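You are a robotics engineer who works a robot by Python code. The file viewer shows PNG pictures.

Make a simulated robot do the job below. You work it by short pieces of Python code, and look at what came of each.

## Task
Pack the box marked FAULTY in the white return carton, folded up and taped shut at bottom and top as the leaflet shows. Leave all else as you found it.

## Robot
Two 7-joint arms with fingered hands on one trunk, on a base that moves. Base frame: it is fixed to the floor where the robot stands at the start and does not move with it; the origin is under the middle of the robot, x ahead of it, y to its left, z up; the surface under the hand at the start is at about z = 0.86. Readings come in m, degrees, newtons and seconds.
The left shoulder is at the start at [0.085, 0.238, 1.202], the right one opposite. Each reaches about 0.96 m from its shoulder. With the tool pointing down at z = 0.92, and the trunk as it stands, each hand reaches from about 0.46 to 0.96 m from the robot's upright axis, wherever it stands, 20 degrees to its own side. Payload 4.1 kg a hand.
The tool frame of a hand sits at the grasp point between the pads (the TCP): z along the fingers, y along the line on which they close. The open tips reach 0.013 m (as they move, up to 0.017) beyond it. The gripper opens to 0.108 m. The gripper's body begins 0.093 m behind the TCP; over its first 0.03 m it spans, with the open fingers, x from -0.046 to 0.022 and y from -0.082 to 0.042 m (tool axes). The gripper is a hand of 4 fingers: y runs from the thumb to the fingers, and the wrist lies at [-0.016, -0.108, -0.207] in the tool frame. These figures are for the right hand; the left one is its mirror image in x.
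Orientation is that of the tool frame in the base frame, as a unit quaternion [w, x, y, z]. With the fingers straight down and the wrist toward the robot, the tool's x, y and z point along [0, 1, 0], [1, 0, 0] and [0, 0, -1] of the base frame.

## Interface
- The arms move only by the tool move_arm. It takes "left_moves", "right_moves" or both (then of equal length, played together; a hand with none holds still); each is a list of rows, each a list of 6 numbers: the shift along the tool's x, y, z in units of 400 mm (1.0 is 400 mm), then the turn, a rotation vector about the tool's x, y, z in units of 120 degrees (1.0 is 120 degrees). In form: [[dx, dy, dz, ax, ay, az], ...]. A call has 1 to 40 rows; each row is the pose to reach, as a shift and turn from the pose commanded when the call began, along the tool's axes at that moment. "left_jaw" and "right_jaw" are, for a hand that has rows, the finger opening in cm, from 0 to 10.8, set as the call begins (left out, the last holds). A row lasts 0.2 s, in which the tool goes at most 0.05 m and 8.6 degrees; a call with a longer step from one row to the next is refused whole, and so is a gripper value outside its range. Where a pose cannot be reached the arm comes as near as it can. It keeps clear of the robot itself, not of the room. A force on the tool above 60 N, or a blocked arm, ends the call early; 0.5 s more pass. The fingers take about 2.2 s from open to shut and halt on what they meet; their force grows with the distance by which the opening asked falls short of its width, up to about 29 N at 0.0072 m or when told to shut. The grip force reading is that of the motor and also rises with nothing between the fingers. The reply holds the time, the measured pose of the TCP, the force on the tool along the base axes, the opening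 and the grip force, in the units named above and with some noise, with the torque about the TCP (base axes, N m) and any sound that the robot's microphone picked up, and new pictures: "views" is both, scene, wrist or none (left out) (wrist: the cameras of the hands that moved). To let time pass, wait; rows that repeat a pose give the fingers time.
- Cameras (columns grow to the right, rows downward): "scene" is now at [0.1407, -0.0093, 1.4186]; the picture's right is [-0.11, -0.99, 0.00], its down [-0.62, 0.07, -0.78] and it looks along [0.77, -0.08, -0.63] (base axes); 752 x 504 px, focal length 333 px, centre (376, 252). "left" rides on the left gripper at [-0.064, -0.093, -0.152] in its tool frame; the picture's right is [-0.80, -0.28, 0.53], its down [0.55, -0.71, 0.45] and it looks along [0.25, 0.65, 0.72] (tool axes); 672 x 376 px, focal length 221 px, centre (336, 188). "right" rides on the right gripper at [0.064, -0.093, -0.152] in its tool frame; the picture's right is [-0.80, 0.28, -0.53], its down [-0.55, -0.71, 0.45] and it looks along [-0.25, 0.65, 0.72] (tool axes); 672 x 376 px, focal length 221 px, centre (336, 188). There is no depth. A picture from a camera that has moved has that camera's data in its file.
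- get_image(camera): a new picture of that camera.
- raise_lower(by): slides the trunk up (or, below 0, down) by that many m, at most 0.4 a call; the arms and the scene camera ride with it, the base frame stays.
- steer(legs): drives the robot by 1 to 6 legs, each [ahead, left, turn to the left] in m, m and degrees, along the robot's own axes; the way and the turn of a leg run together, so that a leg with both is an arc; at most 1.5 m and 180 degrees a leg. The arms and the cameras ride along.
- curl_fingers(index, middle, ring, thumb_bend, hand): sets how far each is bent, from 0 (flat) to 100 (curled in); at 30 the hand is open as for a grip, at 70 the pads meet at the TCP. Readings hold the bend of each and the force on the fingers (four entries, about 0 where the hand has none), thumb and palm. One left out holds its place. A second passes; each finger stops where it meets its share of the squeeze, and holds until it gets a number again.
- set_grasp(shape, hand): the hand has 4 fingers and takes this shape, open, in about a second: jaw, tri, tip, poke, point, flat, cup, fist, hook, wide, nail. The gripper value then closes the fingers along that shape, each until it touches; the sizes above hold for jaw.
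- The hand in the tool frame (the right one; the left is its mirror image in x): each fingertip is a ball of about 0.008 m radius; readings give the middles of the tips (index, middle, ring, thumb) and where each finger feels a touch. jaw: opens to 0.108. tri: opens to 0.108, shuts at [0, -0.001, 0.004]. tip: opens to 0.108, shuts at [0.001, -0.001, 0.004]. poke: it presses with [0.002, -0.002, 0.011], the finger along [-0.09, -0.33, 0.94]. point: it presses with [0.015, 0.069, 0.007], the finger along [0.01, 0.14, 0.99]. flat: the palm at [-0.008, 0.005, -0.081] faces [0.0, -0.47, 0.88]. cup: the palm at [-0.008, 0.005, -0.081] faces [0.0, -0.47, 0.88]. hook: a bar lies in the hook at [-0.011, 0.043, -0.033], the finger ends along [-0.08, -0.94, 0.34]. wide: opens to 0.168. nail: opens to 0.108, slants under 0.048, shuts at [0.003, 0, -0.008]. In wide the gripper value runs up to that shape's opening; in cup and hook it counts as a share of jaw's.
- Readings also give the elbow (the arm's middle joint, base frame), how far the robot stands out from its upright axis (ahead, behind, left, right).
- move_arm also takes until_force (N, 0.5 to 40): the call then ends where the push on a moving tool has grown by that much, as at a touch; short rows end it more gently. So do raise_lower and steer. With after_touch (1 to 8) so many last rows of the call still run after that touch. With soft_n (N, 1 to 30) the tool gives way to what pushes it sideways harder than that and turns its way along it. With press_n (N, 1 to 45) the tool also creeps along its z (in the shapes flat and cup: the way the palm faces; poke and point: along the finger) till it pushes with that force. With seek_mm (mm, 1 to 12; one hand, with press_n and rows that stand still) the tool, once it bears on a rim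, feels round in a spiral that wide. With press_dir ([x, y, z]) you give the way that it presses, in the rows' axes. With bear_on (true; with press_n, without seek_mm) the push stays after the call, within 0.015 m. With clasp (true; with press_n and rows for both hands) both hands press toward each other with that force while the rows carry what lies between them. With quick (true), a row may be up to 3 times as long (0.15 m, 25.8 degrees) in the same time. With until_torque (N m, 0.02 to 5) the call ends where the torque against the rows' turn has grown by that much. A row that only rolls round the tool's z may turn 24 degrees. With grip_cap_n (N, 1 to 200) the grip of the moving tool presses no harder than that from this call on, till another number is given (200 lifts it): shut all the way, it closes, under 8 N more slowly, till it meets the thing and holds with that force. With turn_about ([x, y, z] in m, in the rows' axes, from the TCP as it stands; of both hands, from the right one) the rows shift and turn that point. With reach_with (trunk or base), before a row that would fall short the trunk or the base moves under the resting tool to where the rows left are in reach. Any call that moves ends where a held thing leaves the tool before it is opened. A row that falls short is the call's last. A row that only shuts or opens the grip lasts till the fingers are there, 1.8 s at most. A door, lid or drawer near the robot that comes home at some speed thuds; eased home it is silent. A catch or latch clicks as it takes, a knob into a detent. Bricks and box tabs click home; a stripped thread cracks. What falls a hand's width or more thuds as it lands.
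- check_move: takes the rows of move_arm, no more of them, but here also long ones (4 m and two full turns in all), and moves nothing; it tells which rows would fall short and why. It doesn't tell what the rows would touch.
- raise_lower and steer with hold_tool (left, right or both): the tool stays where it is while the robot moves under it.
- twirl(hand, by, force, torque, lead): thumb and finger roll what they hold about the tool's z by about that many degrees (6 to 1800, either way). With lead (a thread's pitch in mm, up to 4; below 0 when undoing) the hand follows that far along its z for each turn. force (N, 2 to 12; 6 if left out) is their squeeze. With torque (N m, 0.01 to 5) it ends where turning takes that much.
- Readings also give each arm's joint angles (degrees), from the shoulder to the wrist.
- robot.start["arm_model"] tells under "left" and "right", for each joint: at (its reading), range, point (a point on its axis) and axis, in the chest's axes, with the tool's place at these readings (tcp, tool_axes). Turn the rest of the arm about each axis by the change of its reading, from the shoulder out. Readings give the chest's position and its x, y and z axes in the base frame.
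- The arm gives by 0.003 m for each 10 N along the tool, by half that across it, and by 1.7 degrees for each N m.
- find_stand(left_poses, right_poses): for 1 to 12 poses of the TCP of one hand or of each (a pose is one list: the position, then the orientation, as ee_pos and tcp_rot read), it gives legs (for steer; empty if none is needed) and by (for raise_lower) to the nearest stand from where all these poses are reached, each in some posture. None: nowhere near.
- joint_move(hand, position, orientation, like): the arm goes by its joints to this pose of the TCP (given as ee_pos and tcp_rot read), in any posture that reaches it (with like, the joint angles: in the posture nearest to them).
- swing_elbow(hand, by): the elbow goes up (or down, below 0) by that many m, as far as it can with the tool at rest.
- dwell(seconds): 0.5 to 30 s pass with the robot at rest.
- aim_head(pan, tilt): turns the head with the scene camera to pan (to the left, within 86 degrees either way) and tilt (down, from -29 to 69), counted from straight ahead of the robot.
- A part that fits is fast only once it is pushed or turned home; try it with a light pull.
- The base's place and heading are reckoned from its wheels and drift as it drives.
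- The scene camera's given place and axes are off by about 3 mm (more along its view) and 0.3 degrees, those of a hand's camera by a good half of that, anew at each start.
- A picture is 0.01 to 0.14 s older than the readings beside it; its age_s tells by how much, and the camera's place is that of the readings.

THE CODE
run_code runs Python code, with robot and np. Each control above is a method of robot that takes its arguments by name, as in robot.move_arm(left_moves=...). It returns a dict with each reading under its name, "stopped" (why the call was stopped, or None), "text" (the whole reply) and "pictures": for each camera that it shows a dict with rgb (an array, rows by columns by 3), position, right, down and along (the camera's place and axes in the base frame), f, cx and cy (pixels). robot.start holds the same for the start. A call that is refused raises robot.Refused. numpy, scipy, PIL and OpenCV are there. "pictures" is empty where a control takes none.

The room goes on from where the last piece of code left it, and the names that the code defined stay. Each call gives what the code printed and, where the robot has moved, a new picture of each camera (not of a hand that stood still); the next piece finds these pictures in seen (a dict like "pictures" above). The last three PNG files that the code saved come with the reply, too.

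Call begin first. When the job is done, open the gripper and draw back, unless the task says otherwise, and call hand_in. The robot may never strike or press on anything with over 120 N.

Request:
begin()

```text
The code runs in /workdir/runs/start0.
time: 0.0
left_ee_pos: [0.6153, 0.2462, 1.0548]
left_tcp_rot: [0.0, 0.707, 0.707, 0.0]
left_force: [-0.4, -0.2, 0.6]
left_ft_torque: [0.01, -0.05, -0.01]
left_opening: 0.1076
left_grip_force: 0.1
left_shape: jaw
left_bend: [30.0, 30.0, 30.0, 30.0]
left_finger forces: [0.1, 0.0, 0.1, 0.0, 0.0, 0.0]
left_fingertips: [[-0.0091, 0.0606, 0.0044], [0.0099, 0.0609, 0.0042], [0.0278, 0.0613, 0.0001], [0.0076, -0.0609, 0.0019]]
left_joint angles: [42.9, 36.8, -15.8, 126.2, 37.3, -115.5, 45.9]
left_elbow: [0.3538, 0.4254, 1.001]
right_ee_pos: [0.5126, -0.2027, 0.9752]
right_tcp_rot: [-0.001, 0.707, 0.707, 0.0]
right_force: [-0.8, -0.3, 1.1]
right_ft_torque: [-0.01, 0.03, 0.0]
right_opening: 0.1075
right_grip_force: 0.2
right_shape: jaw
right_bend: [30.0, 30.0, 30.0, 30.0]
right_finger forces: [0.0, 0.1, 0.1, 0.0, 0.0, 0.0]
right_fingertips: [[0.0087, 0.0612, 0.0041], [-0.0096, 0.0617, 0.0039], [-0.0282, 0.062, -0.0001], [-0.0076, -0.061, 0.0018]]
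right_joint angles: [31.1, 38.8, -29.2, 144.2, 29.2, -115.4, 59.9]
right_elbow: [0.2914, -0.4462, 0.9558]
trunk travel left (down, up): [-0.703, 0.237]
robot x, y, heading: [-0.0005, -0.0014, 0.1]
stands out: [0.696, 0.289, 0.505, 0.528]
chest position: [0.0045, 0.0001, 1.1965]
chest axes: [[1.0, 0.0, -0.0037], [0.0, 1.0, 0.0], [0.0037, 0.0, 1.0]]
head pan, tilt: [-6.2, 38.7]
at 0 s; pictures: scene, right, left
```

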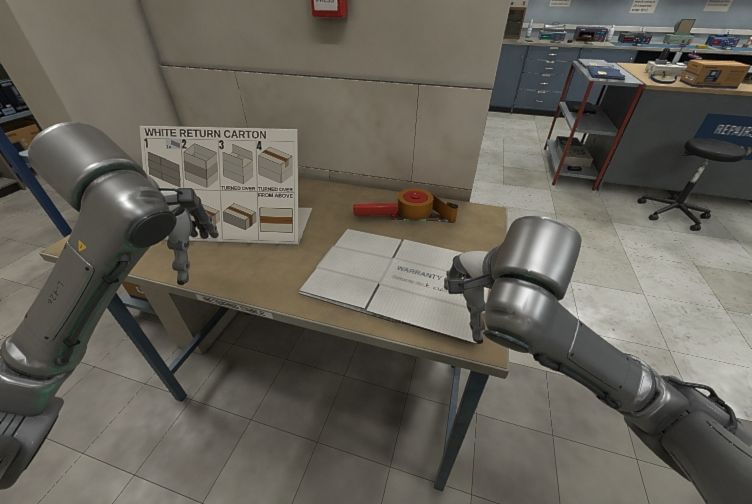

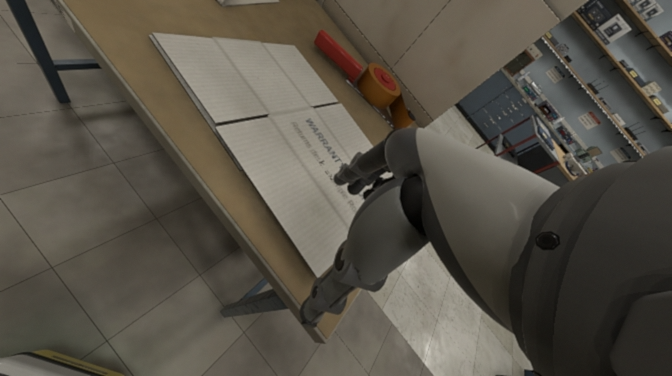

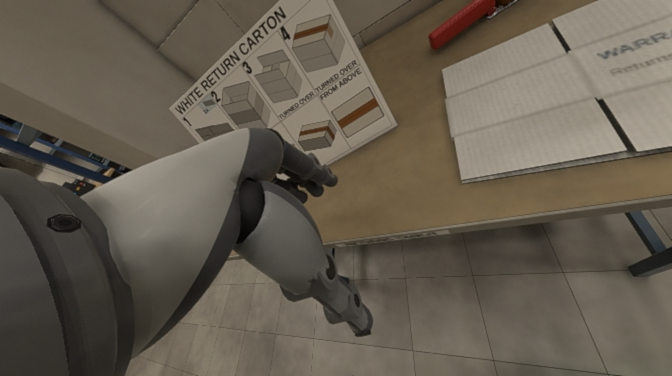

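```python
import numpy as np, cv2, time
from PIL import Image
from scipy.spatial.transform import Rotation as Rot
print(robot.start.keys())
print(robot.start['arm_model'])
def save(img,name,scale=1,box=None):
    a=img['rgb'] if isinstance(img,dict) else img
    if box is not None:
        a=a[box[1]:box[3],box[0]:box[2]]
    a=cv2.resize(np.ascontiguousarray(a),None,fx=scale,fy=scale,interpolation=cv2.INTER_CUBIC)
    Image.fromarray(a).save(name)
p=robot.get_image(camera='scene')
print(type(p), p.keys())
```

```text
dict_keys(['stopped', 'text', 'time', 'left_ee_pos', 'left_tcp_rot', 'left_force', 'left_ft_torque', 'left_opening', 'left_grip_force', 'left_shape', 'left_bend', 'left_finger forces', 'left_fingertips', 'left_joint angles', 'left_elbow', 'right_ee_pos', 'right_tcp_rot', 'right_force', 'right_ft_torque', 'right_opening', 'right_grip_force', 'right_shape', 'right_bend', 'right_finger forces', 'right_fingertips', 'right_joint angles', 'right_elbow', 'trunk travel left (down, up)', 'robot x, y, heading', 'stands out', 'chest position', 'chest axes', 'head pan, tilt', 'pictures', 'arm_model'])
{'left': {'at': [42.85, 36.83, -15.79, 126.18, 37.32, -115.48, 45.86], 'range': [[-66.0, 170.0], [-23.0, 147.0], [-147.0, 147.0], [2.0, 144.0], [-164.0, 164.0], [-115.0, 115.0], [-172.0, 172.0]], 'point': [[0.0655, 0.1656, 0.0006], [0.0803, 0.2375, 0.0062], [0.1541, 0.2978, -0.0579], [0.3505, 0.4254, -0.192], [0.4063, 0.3625, -0.1207], [0.4971, 0.2625, 0.0701], [0.5305, 0.2625, 0.0263]], 'axis': [[0.0011, -0.9553, -0.2955], [0.7306, -0.201, 0.6525], [-0.6427, -0.5252, 0.5578], [0.023, -0.741, -0.6711], [-0.2388, 0.6478, -0.7234], [-0.5703, -0.6965, -0.4355], [-0.6068, -0.0002, 0.7949]], 'slides': [False, False, False, False, False, False, False], 'tcp': [0.6066, 0.2464,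 -0.1362], 'tool_axes': [[-0.0002, 1.0, 0.0001], [1.0, 0.0002, 0.0062], [0.0062, 0.0001, -1.0]]}, 'right': {'at': [31.06, 38.8, -29.19, 144.24, 29.18, -115.43, 59.85], 'range': [[-66.0, 170.0], [-23.0, 147.0], [-147.0, 147.0], [2.0, 144.0], [-164.0, 164.0], [-115.0, 115.0], [-172.0, 172.0]], 'point': [[0.0655, -0.1657, 0.0005], [0.0767, -0.2384, 0.0036], [0.1321, -0.3058, -0.0711], [0.2878, -0.4468, -0.2406], [0.3287, -0.3618, -0.1835], [0.3959, -0.2192, -0.0109], [0.4293, -0.2192, -0.0546]], 'axis': [[-0.0011, -0.9553, 0.2955], [-0.8548, -0.1524, -0.496], [0.482, -0.5873, -0.6502], [0.2491, -0.6196, 0.7443], [0.0998, 0.7809, 0.6167], [0.6871, -0.5023, 0.5249], [0.607, 0.0, -0.7947]], 'slides': [False, False, False, False, False, False, False], 'tcp': [0.5055, -0.203, -0.2171], 'tool_axes': [[0.0001, 1.0, 0.0001], [1.0, -0.0001, 0.0065], [0.0065, 0.0001, -1.0]]}}
<class 'dict'> dict_keys(['stopped', 'text', 'taken', 'pictures'])
at 0 s; pictures: none, as the robot has not moved
```

```python
print(p['text'], p['taken'])
P=p['pictures']['scene']; print({k:v for k,v in P.items() if k!='rgb'})
save(P,'a.png',4,(120,110,330,260))
save(P,'b.png',4,(280,170,530,380))
```

```text
taken 
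{'position': array([ 0.1407, -0.0093,  1.4186]), 'right': array([-1.085e-01, -9.941e-01,  4.000e-04]), 'down': array([-0.6243,  0.0678, -0.7782]), 'along': array([ 0.7736, -0.0847, -0.628 ]), 'f': 332.9, 'cx': 376.0, 'cy': 252.0, 'age_s': 0.022}
at 0 s; pictures: a.png, b.png
```

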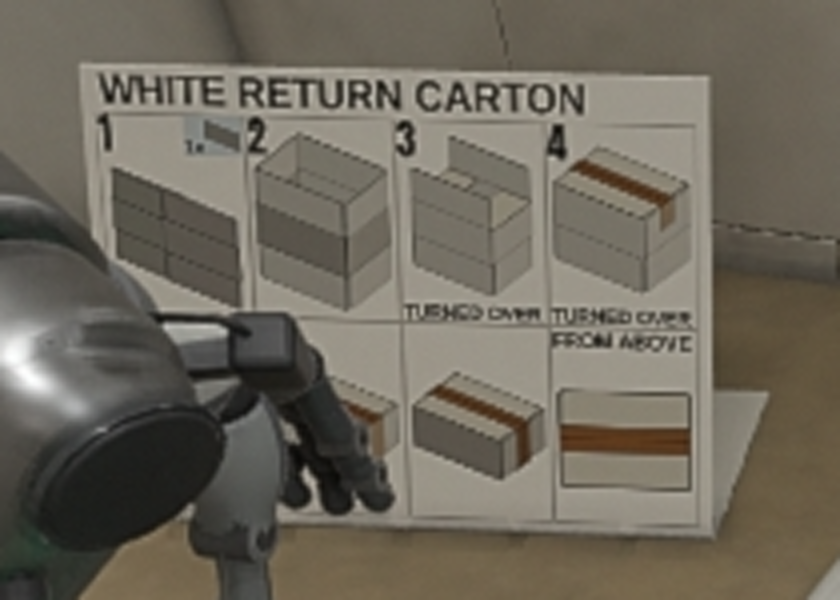

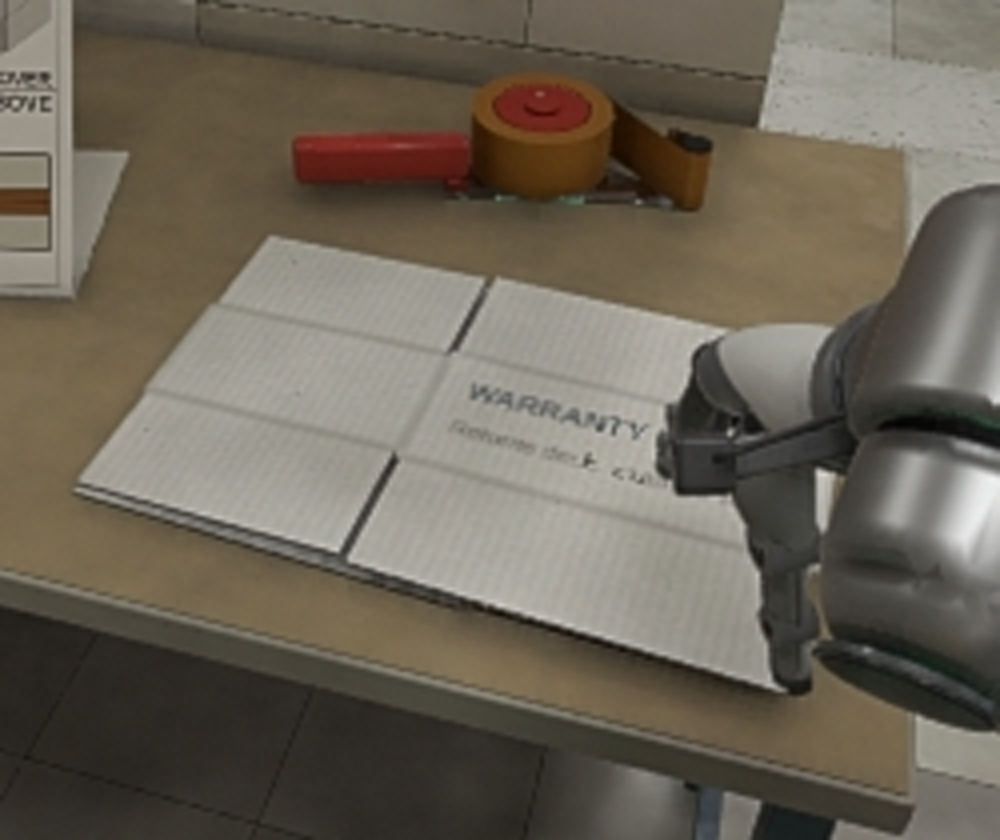

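```python
S={}
def upd(r):
    for k,v in r.items():
        if k not in('pictures',): S[k]=v
    return r
upd(robot.start)
def q2R(q): return Rot.from_quat([q[1],q[2],q[3],q[0]]).as_matrix()
def R2q(R):
    q=Rot.from_matrix(R).as_quat(); return [float(q[3]),float(q[0]),float(q[1]),float(q[2])]
def pose(h): return np.array(S[h+'_ee_pos'],float), q2R(S[h+'_tcp_rot'])
def ray(P,u,v):
    d=np.array(P['along'])+(u-P['cx'])/P['f']*np.array(P['right'])+(v-P['cy'])/P['f']*np.array(P['down'])
    return np.array(P['position']),d/np.linalg.norm(d)
def atz(P,u,v,z):
    o,d=ray(P,u,v); return o+d*(z-o[2])/d[2]
def proj(P,X):
    d=np.array(X,float)-np.array(P['position']); z=d@np.array(P['along'])
    return np.array([P['cx']+P['f']*(d@np.array(P['right']))/z,P['cy']+P['f']*(d@np.array(P['down']))/z])
def tri(obs):
    A=np.zeros((3,3));b=np.zeros(3)
    for P,u,v in obs:
        o,d=ray(P,u,v);M=np.eye(3)-np.outer(d,d);A+=M;b+=M@o
    X=np.linalg.solve(A,b)
    return X,[np.round(proj(P,X)-[u,v],1).tolist() for P,u,v in obs]
np.set_printoptions(precision=4,suppress=True,linewidth=160)
P0=P
r=upd(robot.aim_head(pan=50,tilt=30)); PL=r['pictures']['scene']; save(PL,'a.png',1.5)
r=upd(robot.aim_head(pan=-60,tilt=25)); PR=r['pictures']['scene']; save(PR,'b.png',1.5)
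r=upd(robot.aim_head(pan=10,tilt=35))
print(r['text'])
for uv in [(299,292),(347,229),(477,343),(366,309),(403,239),(506,207),(507,371),(41,253)]: print(uv,atz(P0,*uv,0.86))
```

```text
time: 5.7
left_ee_pos: [0.6154, 0.2463, 1.0548]
left_tcp_rot: [0.0, 0.707, 0.707, 0.0]
left_force: [0.3, 0.3, -0.3]
left_ft_torque: [0.01, 0.03, -0.01]
left_opening: 0.1076
left_grip_force: 0.0
left_shape: jaw
left_bend: [30.0, 30.0, 30.0, 30.0]
left_finger forces: [0.0, 0.1, 0.1, 0.0, 0.0, 0.0]
left_fingertips: [[-0.0091, 0.0606, 0.0044], [0.0099, 0.0609, 0.0042], [0.0278, 0.0613, 0.0001], [0.0076, -0.0609, 0.0019]]
left_joint angles: [42.9, 36.8, -15.8, 126.1, 37.4, -115.5, 45.8]
left_elbow: [0.3538, 0.4254, 1.001]
right_ee_pos: [0.5127, -0.2026, 0.9754]
right_tcp_rot: [-0.001, 0.707, 0.707, 0.0]
right_force: [0.2, 0.3, -0.3]
right_ft_torque: [0.01, -0.02, -0.02]
right_opening: 0.1075
right_grip_force: 0.0
right_shape: jaw
right_bend: [30.0, 30.0, 30.0, 30.0]
right_finger forces: [0.0, 0.0, 0.1, 0.0, 0.0, 0.0]
right_fingertips: [[0.0087, 0.0612, 0.0041], [-0.0096, 0.0617, 0.0039], [-0.0282, 0.062, -0.0001], [-0.0076, -0.061, 0.0018]]
right_joint angles: [31.1, 38.8, -29.2, 144.2, 29.3, -115.5, 59.9]
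right_elbow: [0.2896, -0.4462, 0.9553]
trunk travel left (down, up): [-0.703, 0.237]
robot x, y, heading: [-0.0005, -0.0014, 0.1]
stands out: [0.697, 0.289, 0.505, 0.528]
chest position: [0.0045, 0.0001, 1.1965]
chest axes: [[1.0, 0.0, -0.0037], [0.0, 1.0, 0.0], [0.0037, 0.0, 1.0]]
head pan, tilt: [9.9, 34.9]
(299, 292) [0.7009 0.1094 0.86  ]
(347, 229) [ 0.9443 -0.012   0.86  ]
(477, 343) [ 0.5195 -0.2537  0.86  ]
(366, 309) [ 0.6323 -0.041   0.86  ]
(403, 239) [ 0.8784 -0.1663  0.86  ]
(506, 207) [ 1.0124 -0.5245  0.86  ]
(507, 371) [ 0.4537 -0.2878  0.86  ]
(41, 253) [0.9209 0.8018 0.86  ]
at 6 s; pictures: scene, a.png, b.png
```

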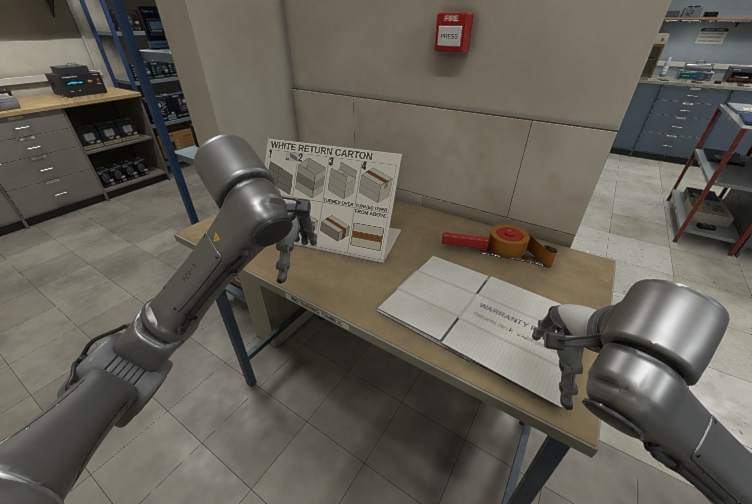

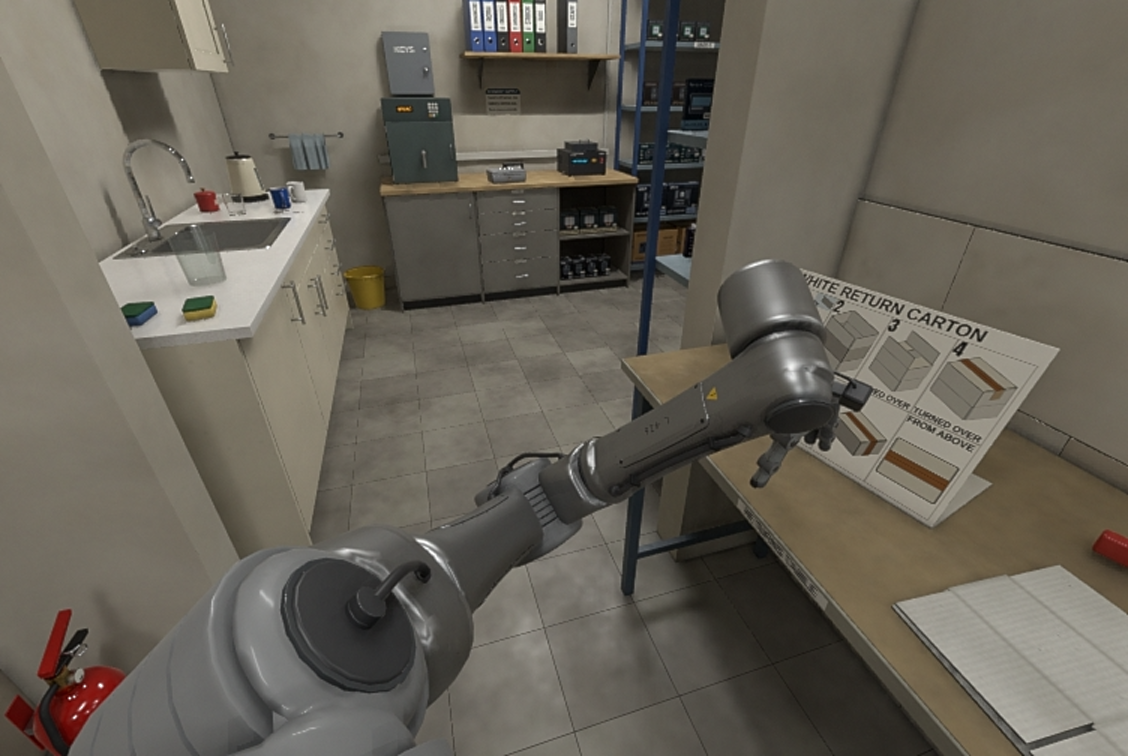

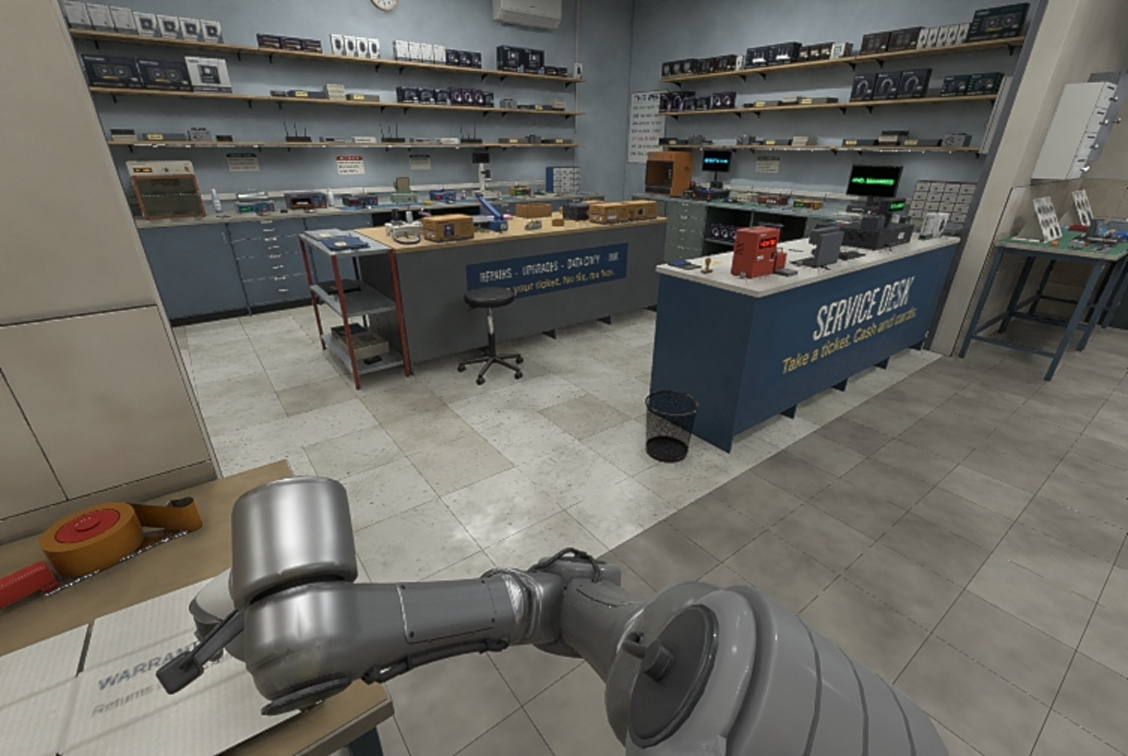

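```python
from scipy.spatial.transform import Slerp
CMD={h:None for h in('left','right')}
def base_pose(h):
    if CMD[h] is not None: return CMD[h]
    return pose(h)
def seg_n(p0,R0,p1,R1,step,ang):
    return max(1,int(np.ceil(max(np.linalg.norm(p1-p0)/step,np.degrees(Rot.from_matrix(R0.T@R1).magnitude())/ang)-1e-9)))
def interp(p0,R0,p1,R1,n):
    rv=Rot.from_matrix(R0.T@R1).as_rotvec()
    return [(p0+(p1-p0)*i/n,R0@Rot.from_rotvec(rv*i/n).as_matrix()) for i in range(1,n+1)]
def torows(b,ps):
    p0,R0=b
    return [[float(x) for x in list(R0.T@(p-p0)/0.4)+list(np.degrees(Rot.from_matrix(R0.T@R).as_rotvec())/120)] for p,R in ps]
def brief(r=None):
    for h in('left','right'):
        p,R=pose(h)
        print(h[0],'p',p,'z',R[:,2].round(2),'y',R[:,1].round(2),'F',S[h+'_force'],'T',S[h+'_ft_torque'],'op',S[h+'_opening'],'g',S[h+'_grip_force'],'ff',S[h+'_finger forces'])
    if r is not None:
        if r.get('stopped'): print('STOPPED',r['stopped'])
        extra(r)
KN=set(robot.start.keys())
def extra(r):
    for k in r:
        if k not in KN: print('  +',k,':',r[k])
    for l in r['text'].split('\n'):
        if l.split(':')[0] not in r and l.strip(): print('  >',l)
def plan(wl,wr,step=0.04,ang=7.5):
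    # wl,wr: lists of (p,R) waypoints (same length if both); None entries keep the last
    W={'left':wl,'right':wr}; hs=[h for h in W if W[h] is not None]
    cur={h:base_pose(h) for h in hs}; out={h:[] for h in hs}
    for i in range(len(W[hs[0]])):
        tg={}
        for h in hs:
            p,R=W[h][i]
            tg[h]=(cur[h][0] if p is None else np.array(p,float),cur[h][1] if R is None else R)
        n=max(seg_n(*cur[h],*tg[h],step,ang) for h in hs)
        for h in hs:
            out[h]+=interp(*cur[h],*tg[h],n); cur[h]=tg[h]
    return out
def run(out,hold=0,keep=False,quiet=False,**kw):
    hs=list(out)
    for h in hs: out[h]=out[h]+[out[h][-1]]*hold
    n=len(out[hs[0]]); i=0
    while i<n:
        j=min(n,i+40)
        a={h+'_moves':torows(base_pose(h),out[h][i:j]) for h in hs}
        r=upd(robot.move_arm(**a,**kw))
        for h in hs:
            CMD[h]=out[h][j-1] if (not r['stopped'] and (keep or j<n)) else None
        if r['stopped']: break
        i=j
    if not quiet:
        brief(r)
        for h in hs:
            p,R=pose(h); e=p-out[h][-1][0]; ea=np.degrees(Rot.from_matrix(R.T@out[h][-1][1]).magnitude())
            if np.linalg.norm(e)>0.003 or ea>1.5: print('  off',h,e,round(ea,1))
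    return r
def go(h,p=None,R=None,jaw=None,step=0.04,ang=7.5,**kw):
    return path(h,[(p,R)],jaw=jaw,step=step,ang=ang,**kw)
def path(h,w,jaw=None,step=0.04,ang=7.5,**kw):
    if jaw is not None: kw[h+'_jaw']=jaw
    return run(plan(w if h=='left' else None,w if h=='right' else None,step,ang),**kw)
def both(wl,wr,step=0.04,ang=7.5,**kw):
    return run(plan(wl,wr,step,ang),**kw)
def chk(h,w):
    b=base_pose(h)
    r=robot.check_move(**{h+'_moves':torows(b,[(np.array(p,float),R) for p,R in w])}); print(r['text']); return r
def ZY(z,y):
    z=np.array(z,float);z/=np.linalg.norm(z);y=np.array(y,float);y=y-z*(y@z);y/=np.linalg.norm(y)
    return np.column_stack([np.cross(y,z),y,z])
def Rz(d): return Rot.from_euler('z',d,degrees=True).as_matrix()
def Rax(a,d): a=np.array(a,float); return Rot.from_rotvec(a/np.linalg.norm(a)*np.radians(d)).as_matrix()
def pic(c): return robot.get_image(camera=c)['pictures'][c]
DOWN=ZY([0,0,-1],[1,0,0])
r=go('left',[0.45,0.55,1.0],Rz(30)@DOWN)
r=upd(robot.aim_head(pan=25,tilt=35)); P1=r['pictures']['scene']; save(P1,'a.png',3,(200,100,560,330))
```

```text
l p [0.4477 0.5502 1.0017] z [-0. -0. -1.] y [ 0.87  0.5  -0.  ] F [-0.1, -0.4, -0.2] T [-0.02, 0.0, 0.02] op 0.1076 g 0.0 ff [0.1, 0.0, 0.0, 0.0, 0.0, 0.0]
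r p [ 0.5125 -0.2013  0.9753] z [-0.  0. -1.] y [ 1.  0. -0.] F [0.2, -0.2, -0.2] T [0.01, 0.01, -0.04] op 0.1075 g 0.0 ff [0.0, 0.0, 0.0, 0.0, 0.0, 0.0]
  + left joints allow a turn about the tool's z of : [230.0, -100.0]
at 10 s; pictures: scene, left, a.png
```

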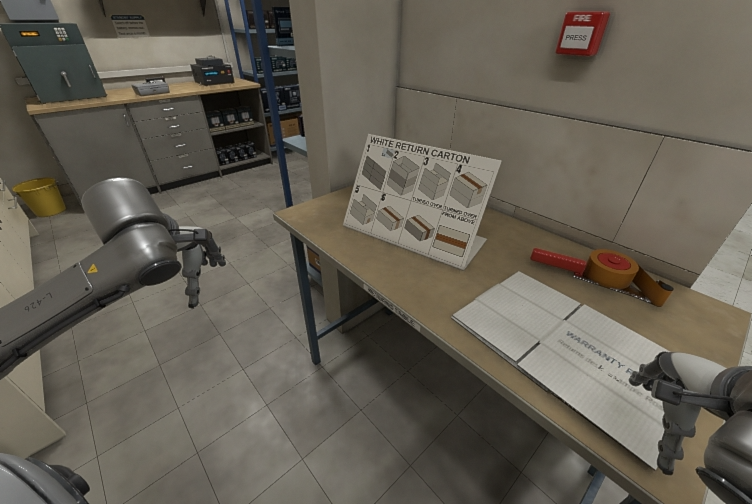

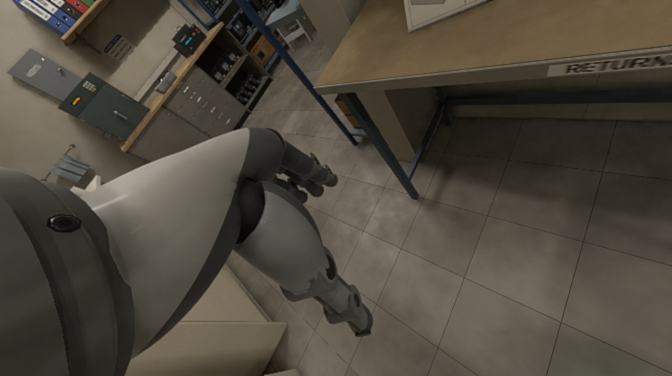

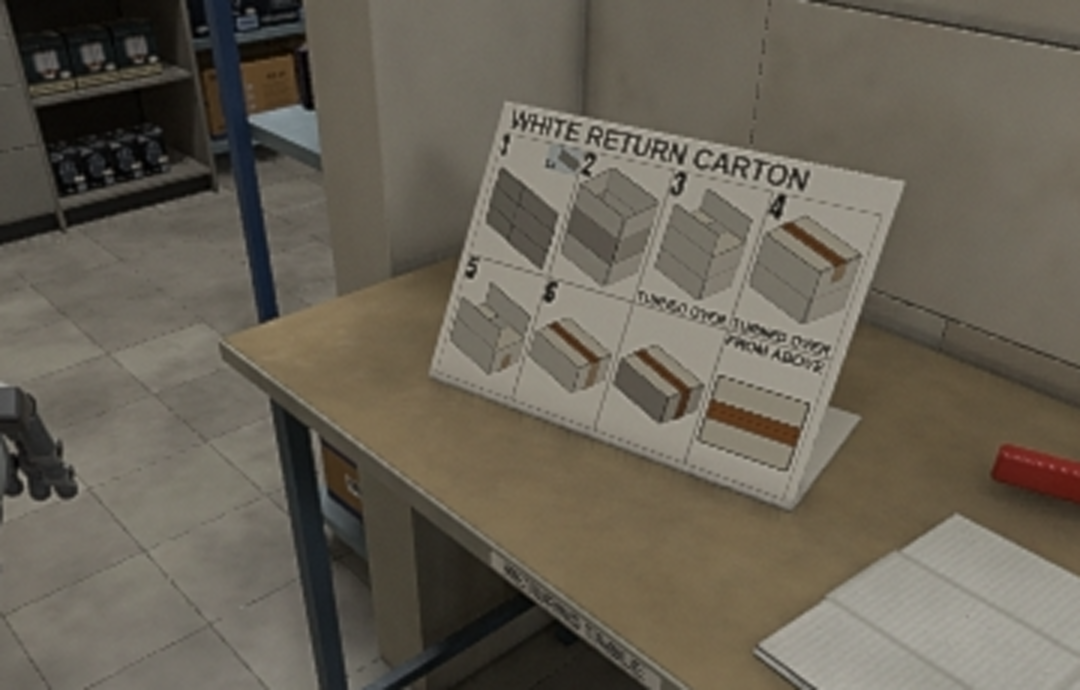

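```python
r=upd(robot.raise_lower(by=0.22)); brief(r)
r=upd(robot.aim_head(pan=15,tilt=40)); P2=r['pictures']['scene']; save(P2,'a.png',1.6)
r=upd(robot.aim_head(pan=85,tilt=25)); P3=r['pictures']['scene']; save(P3,'b.png',1.6)
r=upd(robot.aim_head(pan=-85,tilt=15)); P4=r['pictures']['scene']; save(P4,'c.png',1.8)
```

```text
l p [0.448  0.5509 1.2204] z [-0. -0. -1.] y [ 0.87  0.5  -0.01] F [0.4, 0.0, -0.4] T [-0.01, -0.01, 0.0] op 0.1076 g 0.1 ff [0.1, 0.0, 0.0, 0.0, 0.0, 0.0]
r p [ 0.512  -0.2029  1.1942] z [-0.  0. -1.] y [ 1.  0. -0.] F [-0.3, 0.4, -0.9] T [-0.04, 0.01, -0.03] op 0.1075 g 0.1 ff [0.1, 0.0, 0.1, 0.1, 0.0, 0.0]
at 19 s; pictures: scene, right, left, a.png, b.png, c.png
```

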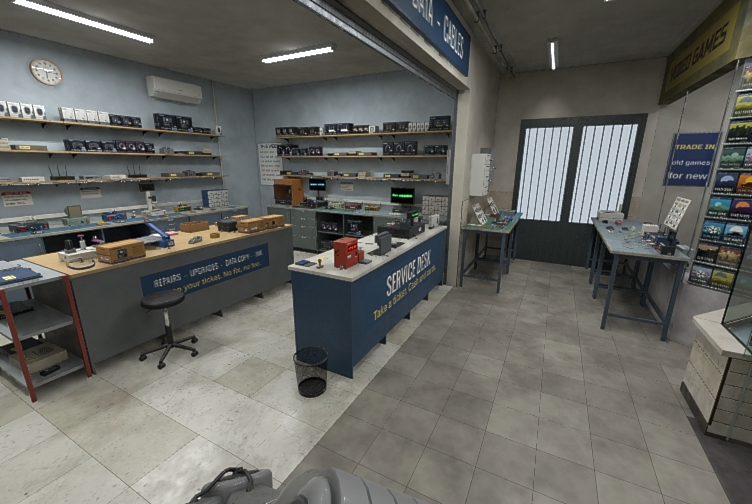

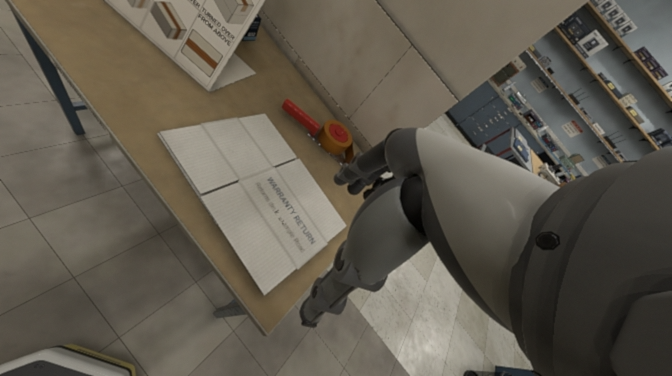

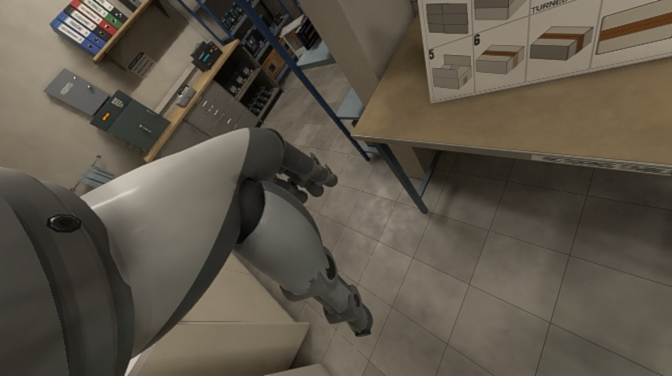

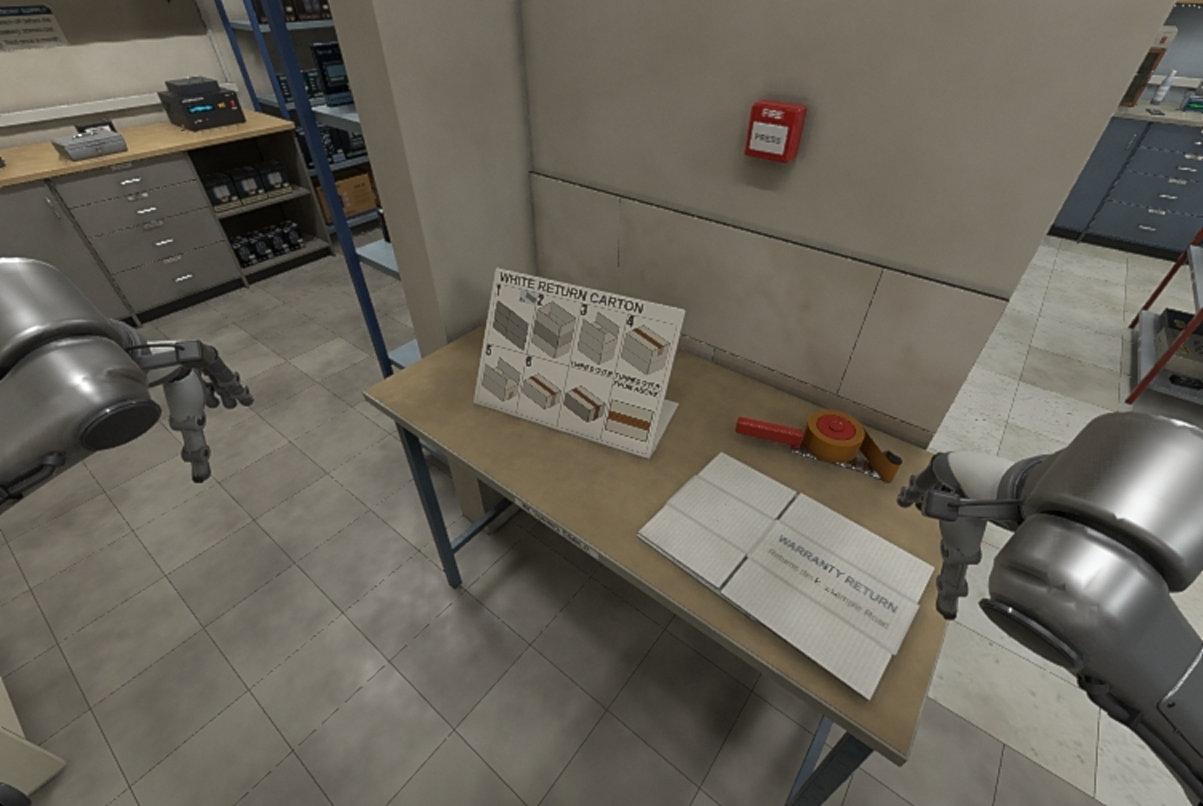

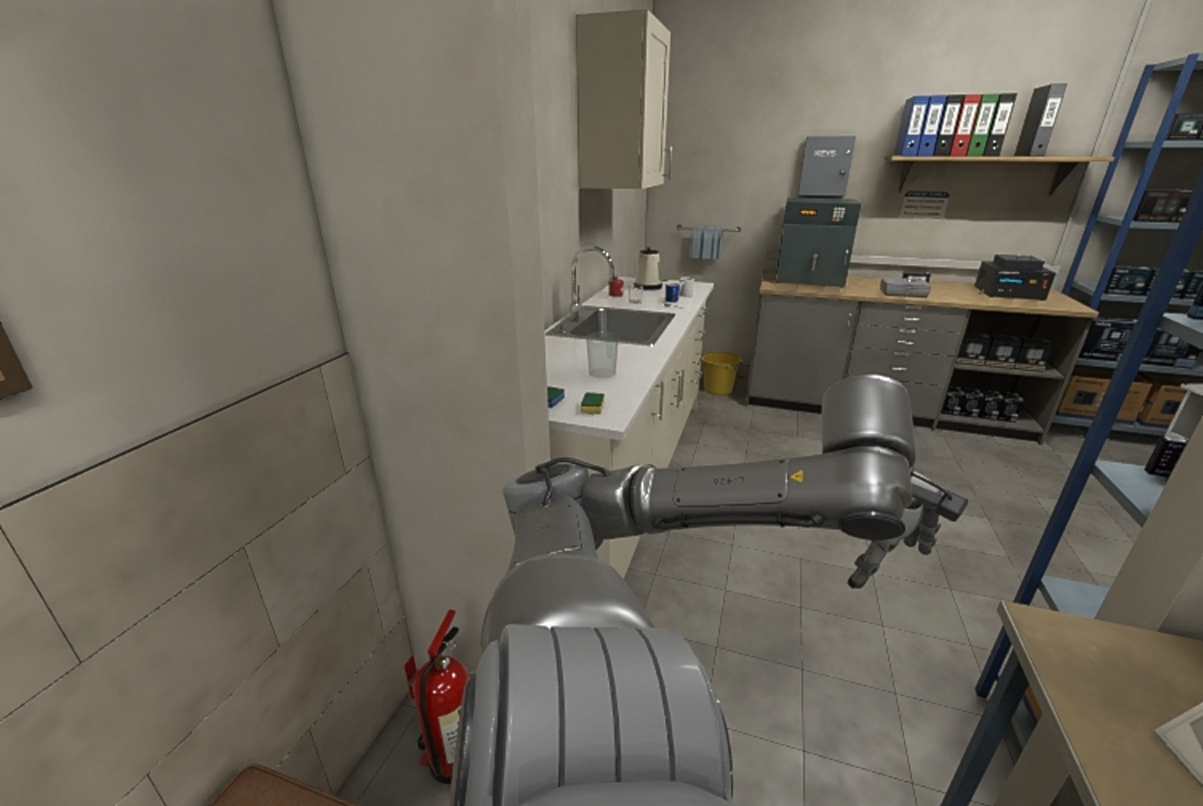

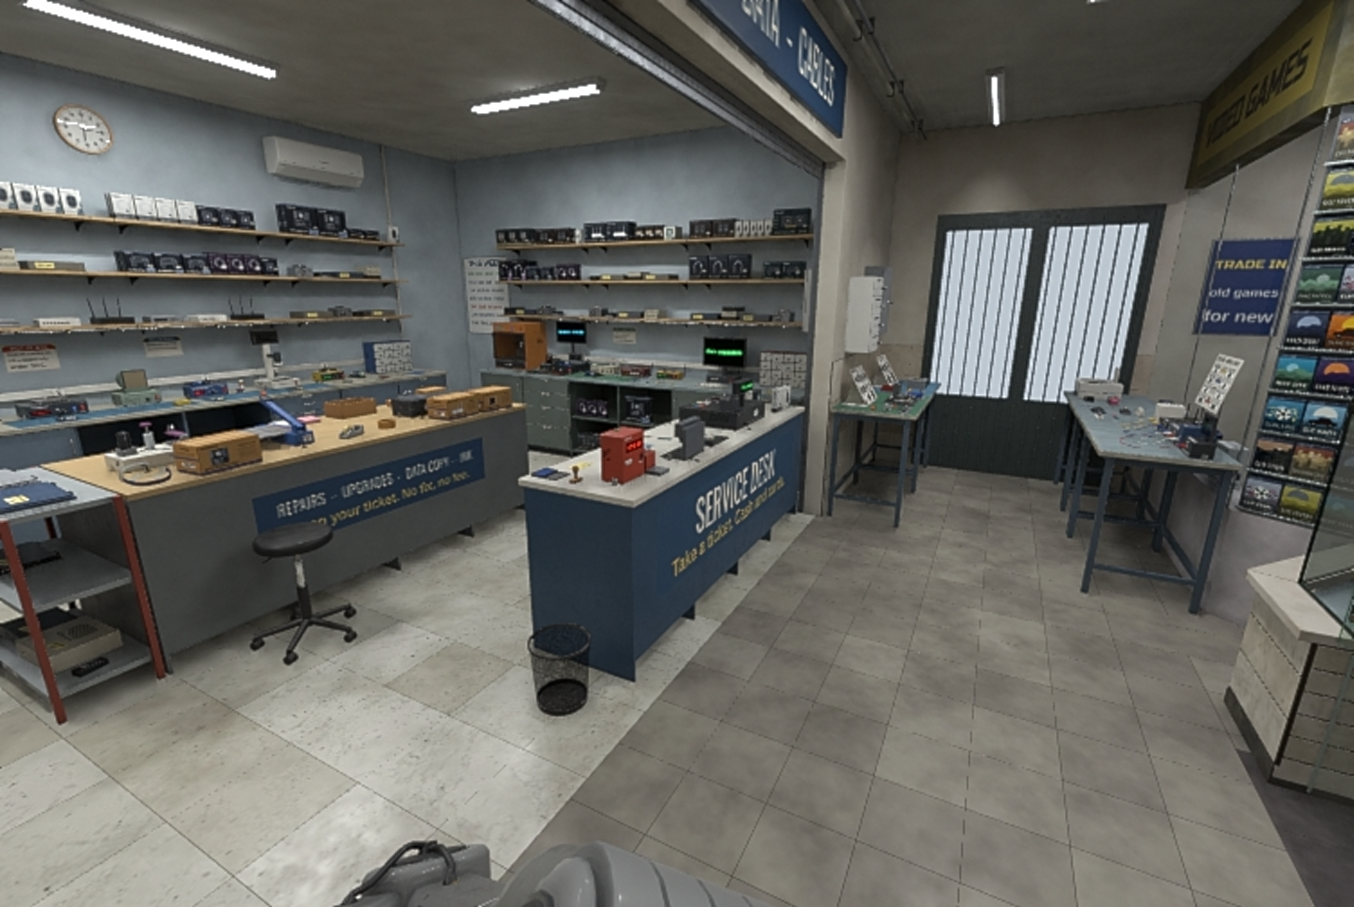

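```python
PW=seen['right']; save(PW,'a.png',5,(150,0,370,180))
for uv in [(364,394),(904,765),(474,402),(650,458),(677,403),(637,534),(722,452),(870,698),(934,570),(930,449),(535,310)]:
    print(uv,atz(P2,uv[0]/1.6,uv[1]/1.6,0.86))
print(P2['position'])
```

```text
(364, 394) [0.9143 0.8004 0.86  ]
(904, 765) [ 0.4456 -0.2844  0.86  ]
(474, 402) [0.954  0.5431 0.86  ]
(650, 458) [0.8852 0.1245 0.86  ]
(677, 403) [1.0703 0.0988 0.86  ]
(637, 534) [0.6984 0.111  0.86  ]
(722, 452) [ 0.9401 -0.0138  0.86  ]
(870, 698) [ 0.5182 -0.2522  0.86  ]
(934, 570) [ 0.756  -0.3761  0.86  ]
(930, 449) [ 1.0599 -0.4246  0.86  ]
(535, 310) [1.3744 0.5539 0.86  ]
[0.1363 0.0239 1.6341]
at 19 s; pictures: a.png
```

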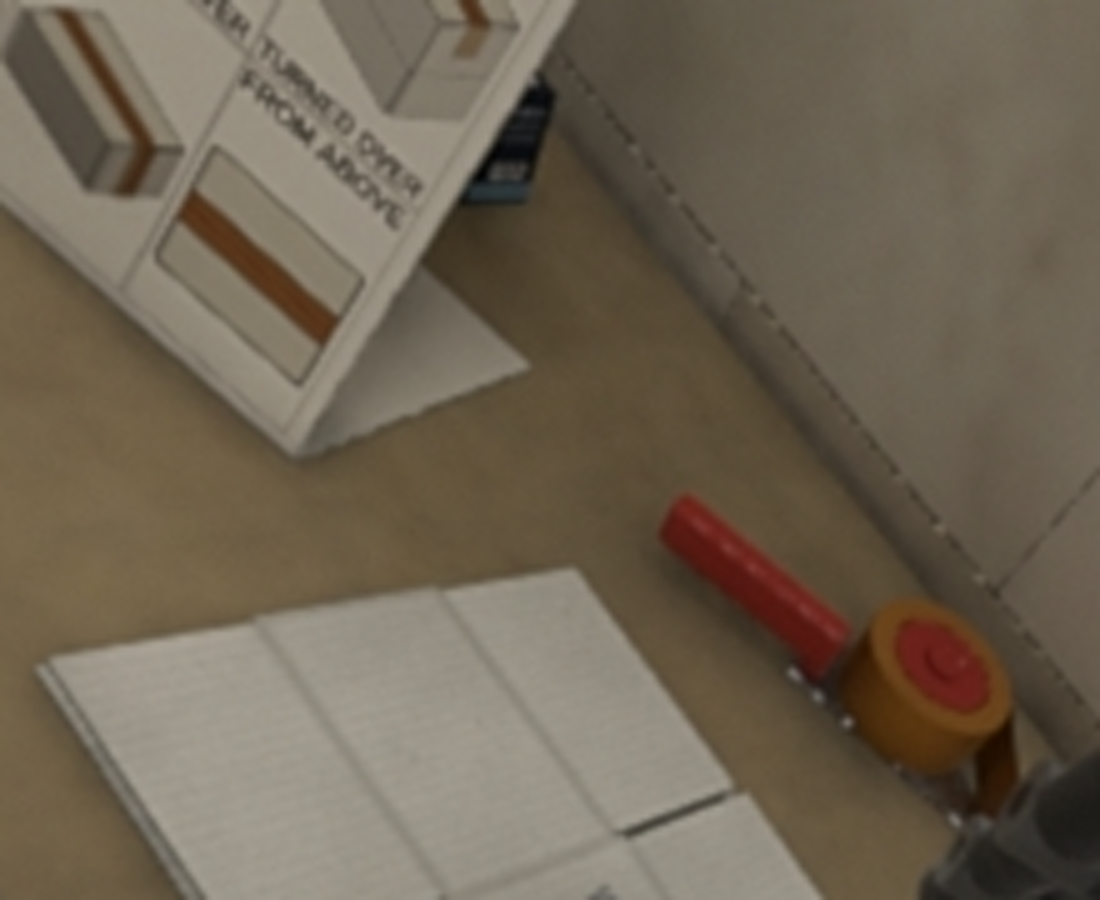

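```python
TH=-23.3; TO=np.array([0.4456,-0.2844,0]); RT=Rz(TH)
def T(u,v,z): return TO+RT@np.array([u,v,z])
def Ti(X): return RT.T@(np.array(X)-TO)
def TR(z,y): return RT@ZY(z,y)
def tz(P,u,v,z,s=1,box=(0,0)): return Ti(atz(P,box[0]+(u+0.5)/s-0.5,box[1]+(v+0.5)/s-0.5,z))
def rob():
    x,y,h=S['robot x, y, heading']; return Ti([x,y,0])[:2],h-TH
def drive(u,v,hd=0,**kw):
    (u0,v0),h0=rob(); d=Rz(-h0)@np.array([u-u0,v-v0,0])
    legs=[]
    if abs(hd-h0)>3:
        legs.append([0,0,float(hd-h0)]); d=Rz(-hd)@np.array([u-u0,v-v0,0]); 
        if np.linalg.norm(d)>0.003: legs.append([float(d[0]),float(d[1]),0])
    else: legs.append([float(d[0]),float(d[1]),float(hd-h0)])
    r=upd(robot.steer(legs=legs,**kw)); CMD['left']=CMD['right']=None
    print('robot',rob(),r['stopped']); return r
def brief(r=None):
    for h in('left','right'):
        p,R=pose(h); R=RT.T@R
        print(h[0],'p',Ti(p),'z',R[:,2].round(2),'y',R[:,1].round(2),'F',(RT.T@np.array(S[h+'_force'])).round(1),'T',(RT.T@np.array(S[h+'_ft_torque'])).round(2),'op',S[h+'_opening'],'g',S[h+'_grip_force'],'ff',S[h+'_finger forces'])
    if r is not None:
        if r.get('stopped'): print('STOPPED',r['stopped'])
        extra(r)
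for uv in [(364,394),(904,765),(474,402),(650,458),(677,403),(637,534),(722,452),(870,698),(934,570),(930,449),(535,310)]:
    print(uv,tz(P2,*uv,0.86,1.6))
print(rob())
r=drive(-0.52,0.45,0)
brief(r)
r=upd(robot.aim_head(pan=0,tilt=42)); P5=r['pictures']['scene']; save(P5,'a.png',2,(100,80,700,450))
```

```text
(364, 394) [0.0016 1.1833 0.86  ]
(904, 765) [0.0001 0.0004 0.86  ]
(474, 402) [0.1399 0.9625 0.86  ]
(650, 458) [0.2423 0.5504 0.86  ]
(677, 403) [0.4227 0.6002 0.86  ]
(637, 534) [0.076  0.4639 0.86  ]
(722, 452) [0.3475 0.445  0.86  ]
(870, 698) [0.054  0.0587 0.86  ]
(934, 570) [0.3216 0.0391 0.86  ]
(930, 449) [0.6202 0.1149 0.86  ]
(535, 310) [0.5222 1.1392 0.86  ]
(array([-0.5217,  0.0835]), 23.400000000000002)
robot (array([-0.5153,  0.4527]), -0.6999999999999993) None
l p [-0.0632  0.9947  1.2228] z [-0.01  0.   -1.  ] y [ 0.87  0.49 -0.  ] F [ 0.6 -0.4  0.5] T [-0.02 -0.01  0.02] op 0.1076 g 0.0 ff [0.0, 0.1, 0.0, 0.1, 0.0, 0.0]
r p [-0.0052  0.2421  1.1947] z [-0.  0. -1.] y [ 1.   -0.01 -0.  ] F [-1.  -0.4  1. ] T [0.01 0.02 0.02] op 0.1075 g 0.1 ff [0.1, 0.0, 0.0, 0.1, 0.1, 0.1]
at 25 s; pictures: scene, right, left, a.png
```

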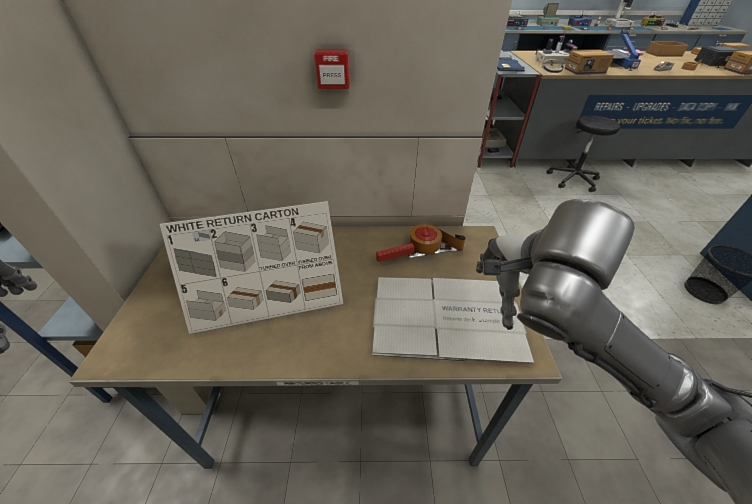

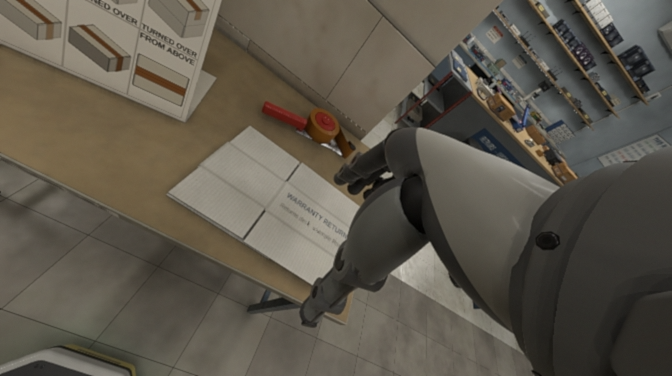

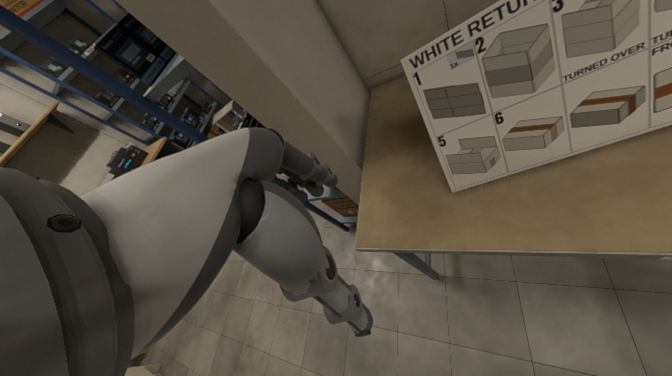

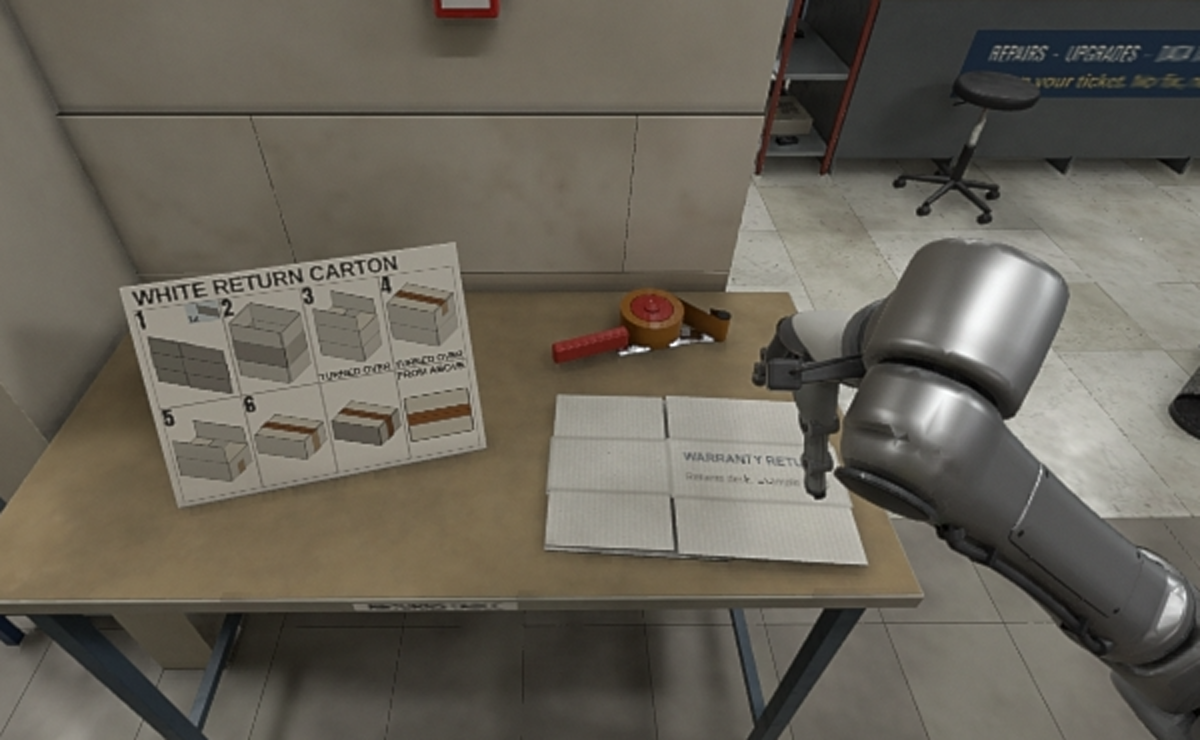

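```python
r=go('left',T(-0.1,0.85,1.25),TR([0,0,-1],[1,0,0]),quiet=True)
r=drive(-0.40,0.45,0)
Rr=TR([0.25,0,-1],[1,0.25,0])
chk('right',[(T(0.12,0.58,1.10),Rr)])
r=go('right',T(0.12,0.55,1.10),Rr)
A=pic('right'); save(A,'a.png',2)
```

```text
robot (array([-0.4027,  0.4519]), 0.10000000000000142) None
every row is in reach
right fingertips at the last pose, as now bent (base frame): [[0.844, 0.2, 1.112], [0.842, 0.181, 1.113], [0.838, 0.164, 1.118], [0.724, 0.202, 1.086]]
l p [0.0231 0.9056 1.2421] z [-0. -0. -1.] y [ 0.98  0.19 -0.  ] F [-0.5 -0.4  0.6] T [-0.01  0.01  0.02] op 0.1076 g 0.1 ff [0.0, 0.1, 0.1, 0.0, 0.0, 0.0]
r p [0.1194 0.5499 1.101 ] z [ 0.24 -0.   -0.97] y [0.94 0.25 0.23] F [ 0.6  0.4 -0.1] T [-0.06 -0.02 -0.04] op 0.1075 g 0.1 ff [0.1, 0.0, 0.0, 0.1, 0.0, 0.0]
  + right joints allow a turn about the tool's z of : [30.0, -280.0]
at 31 s; pictures: scene, right, left, a.png
```

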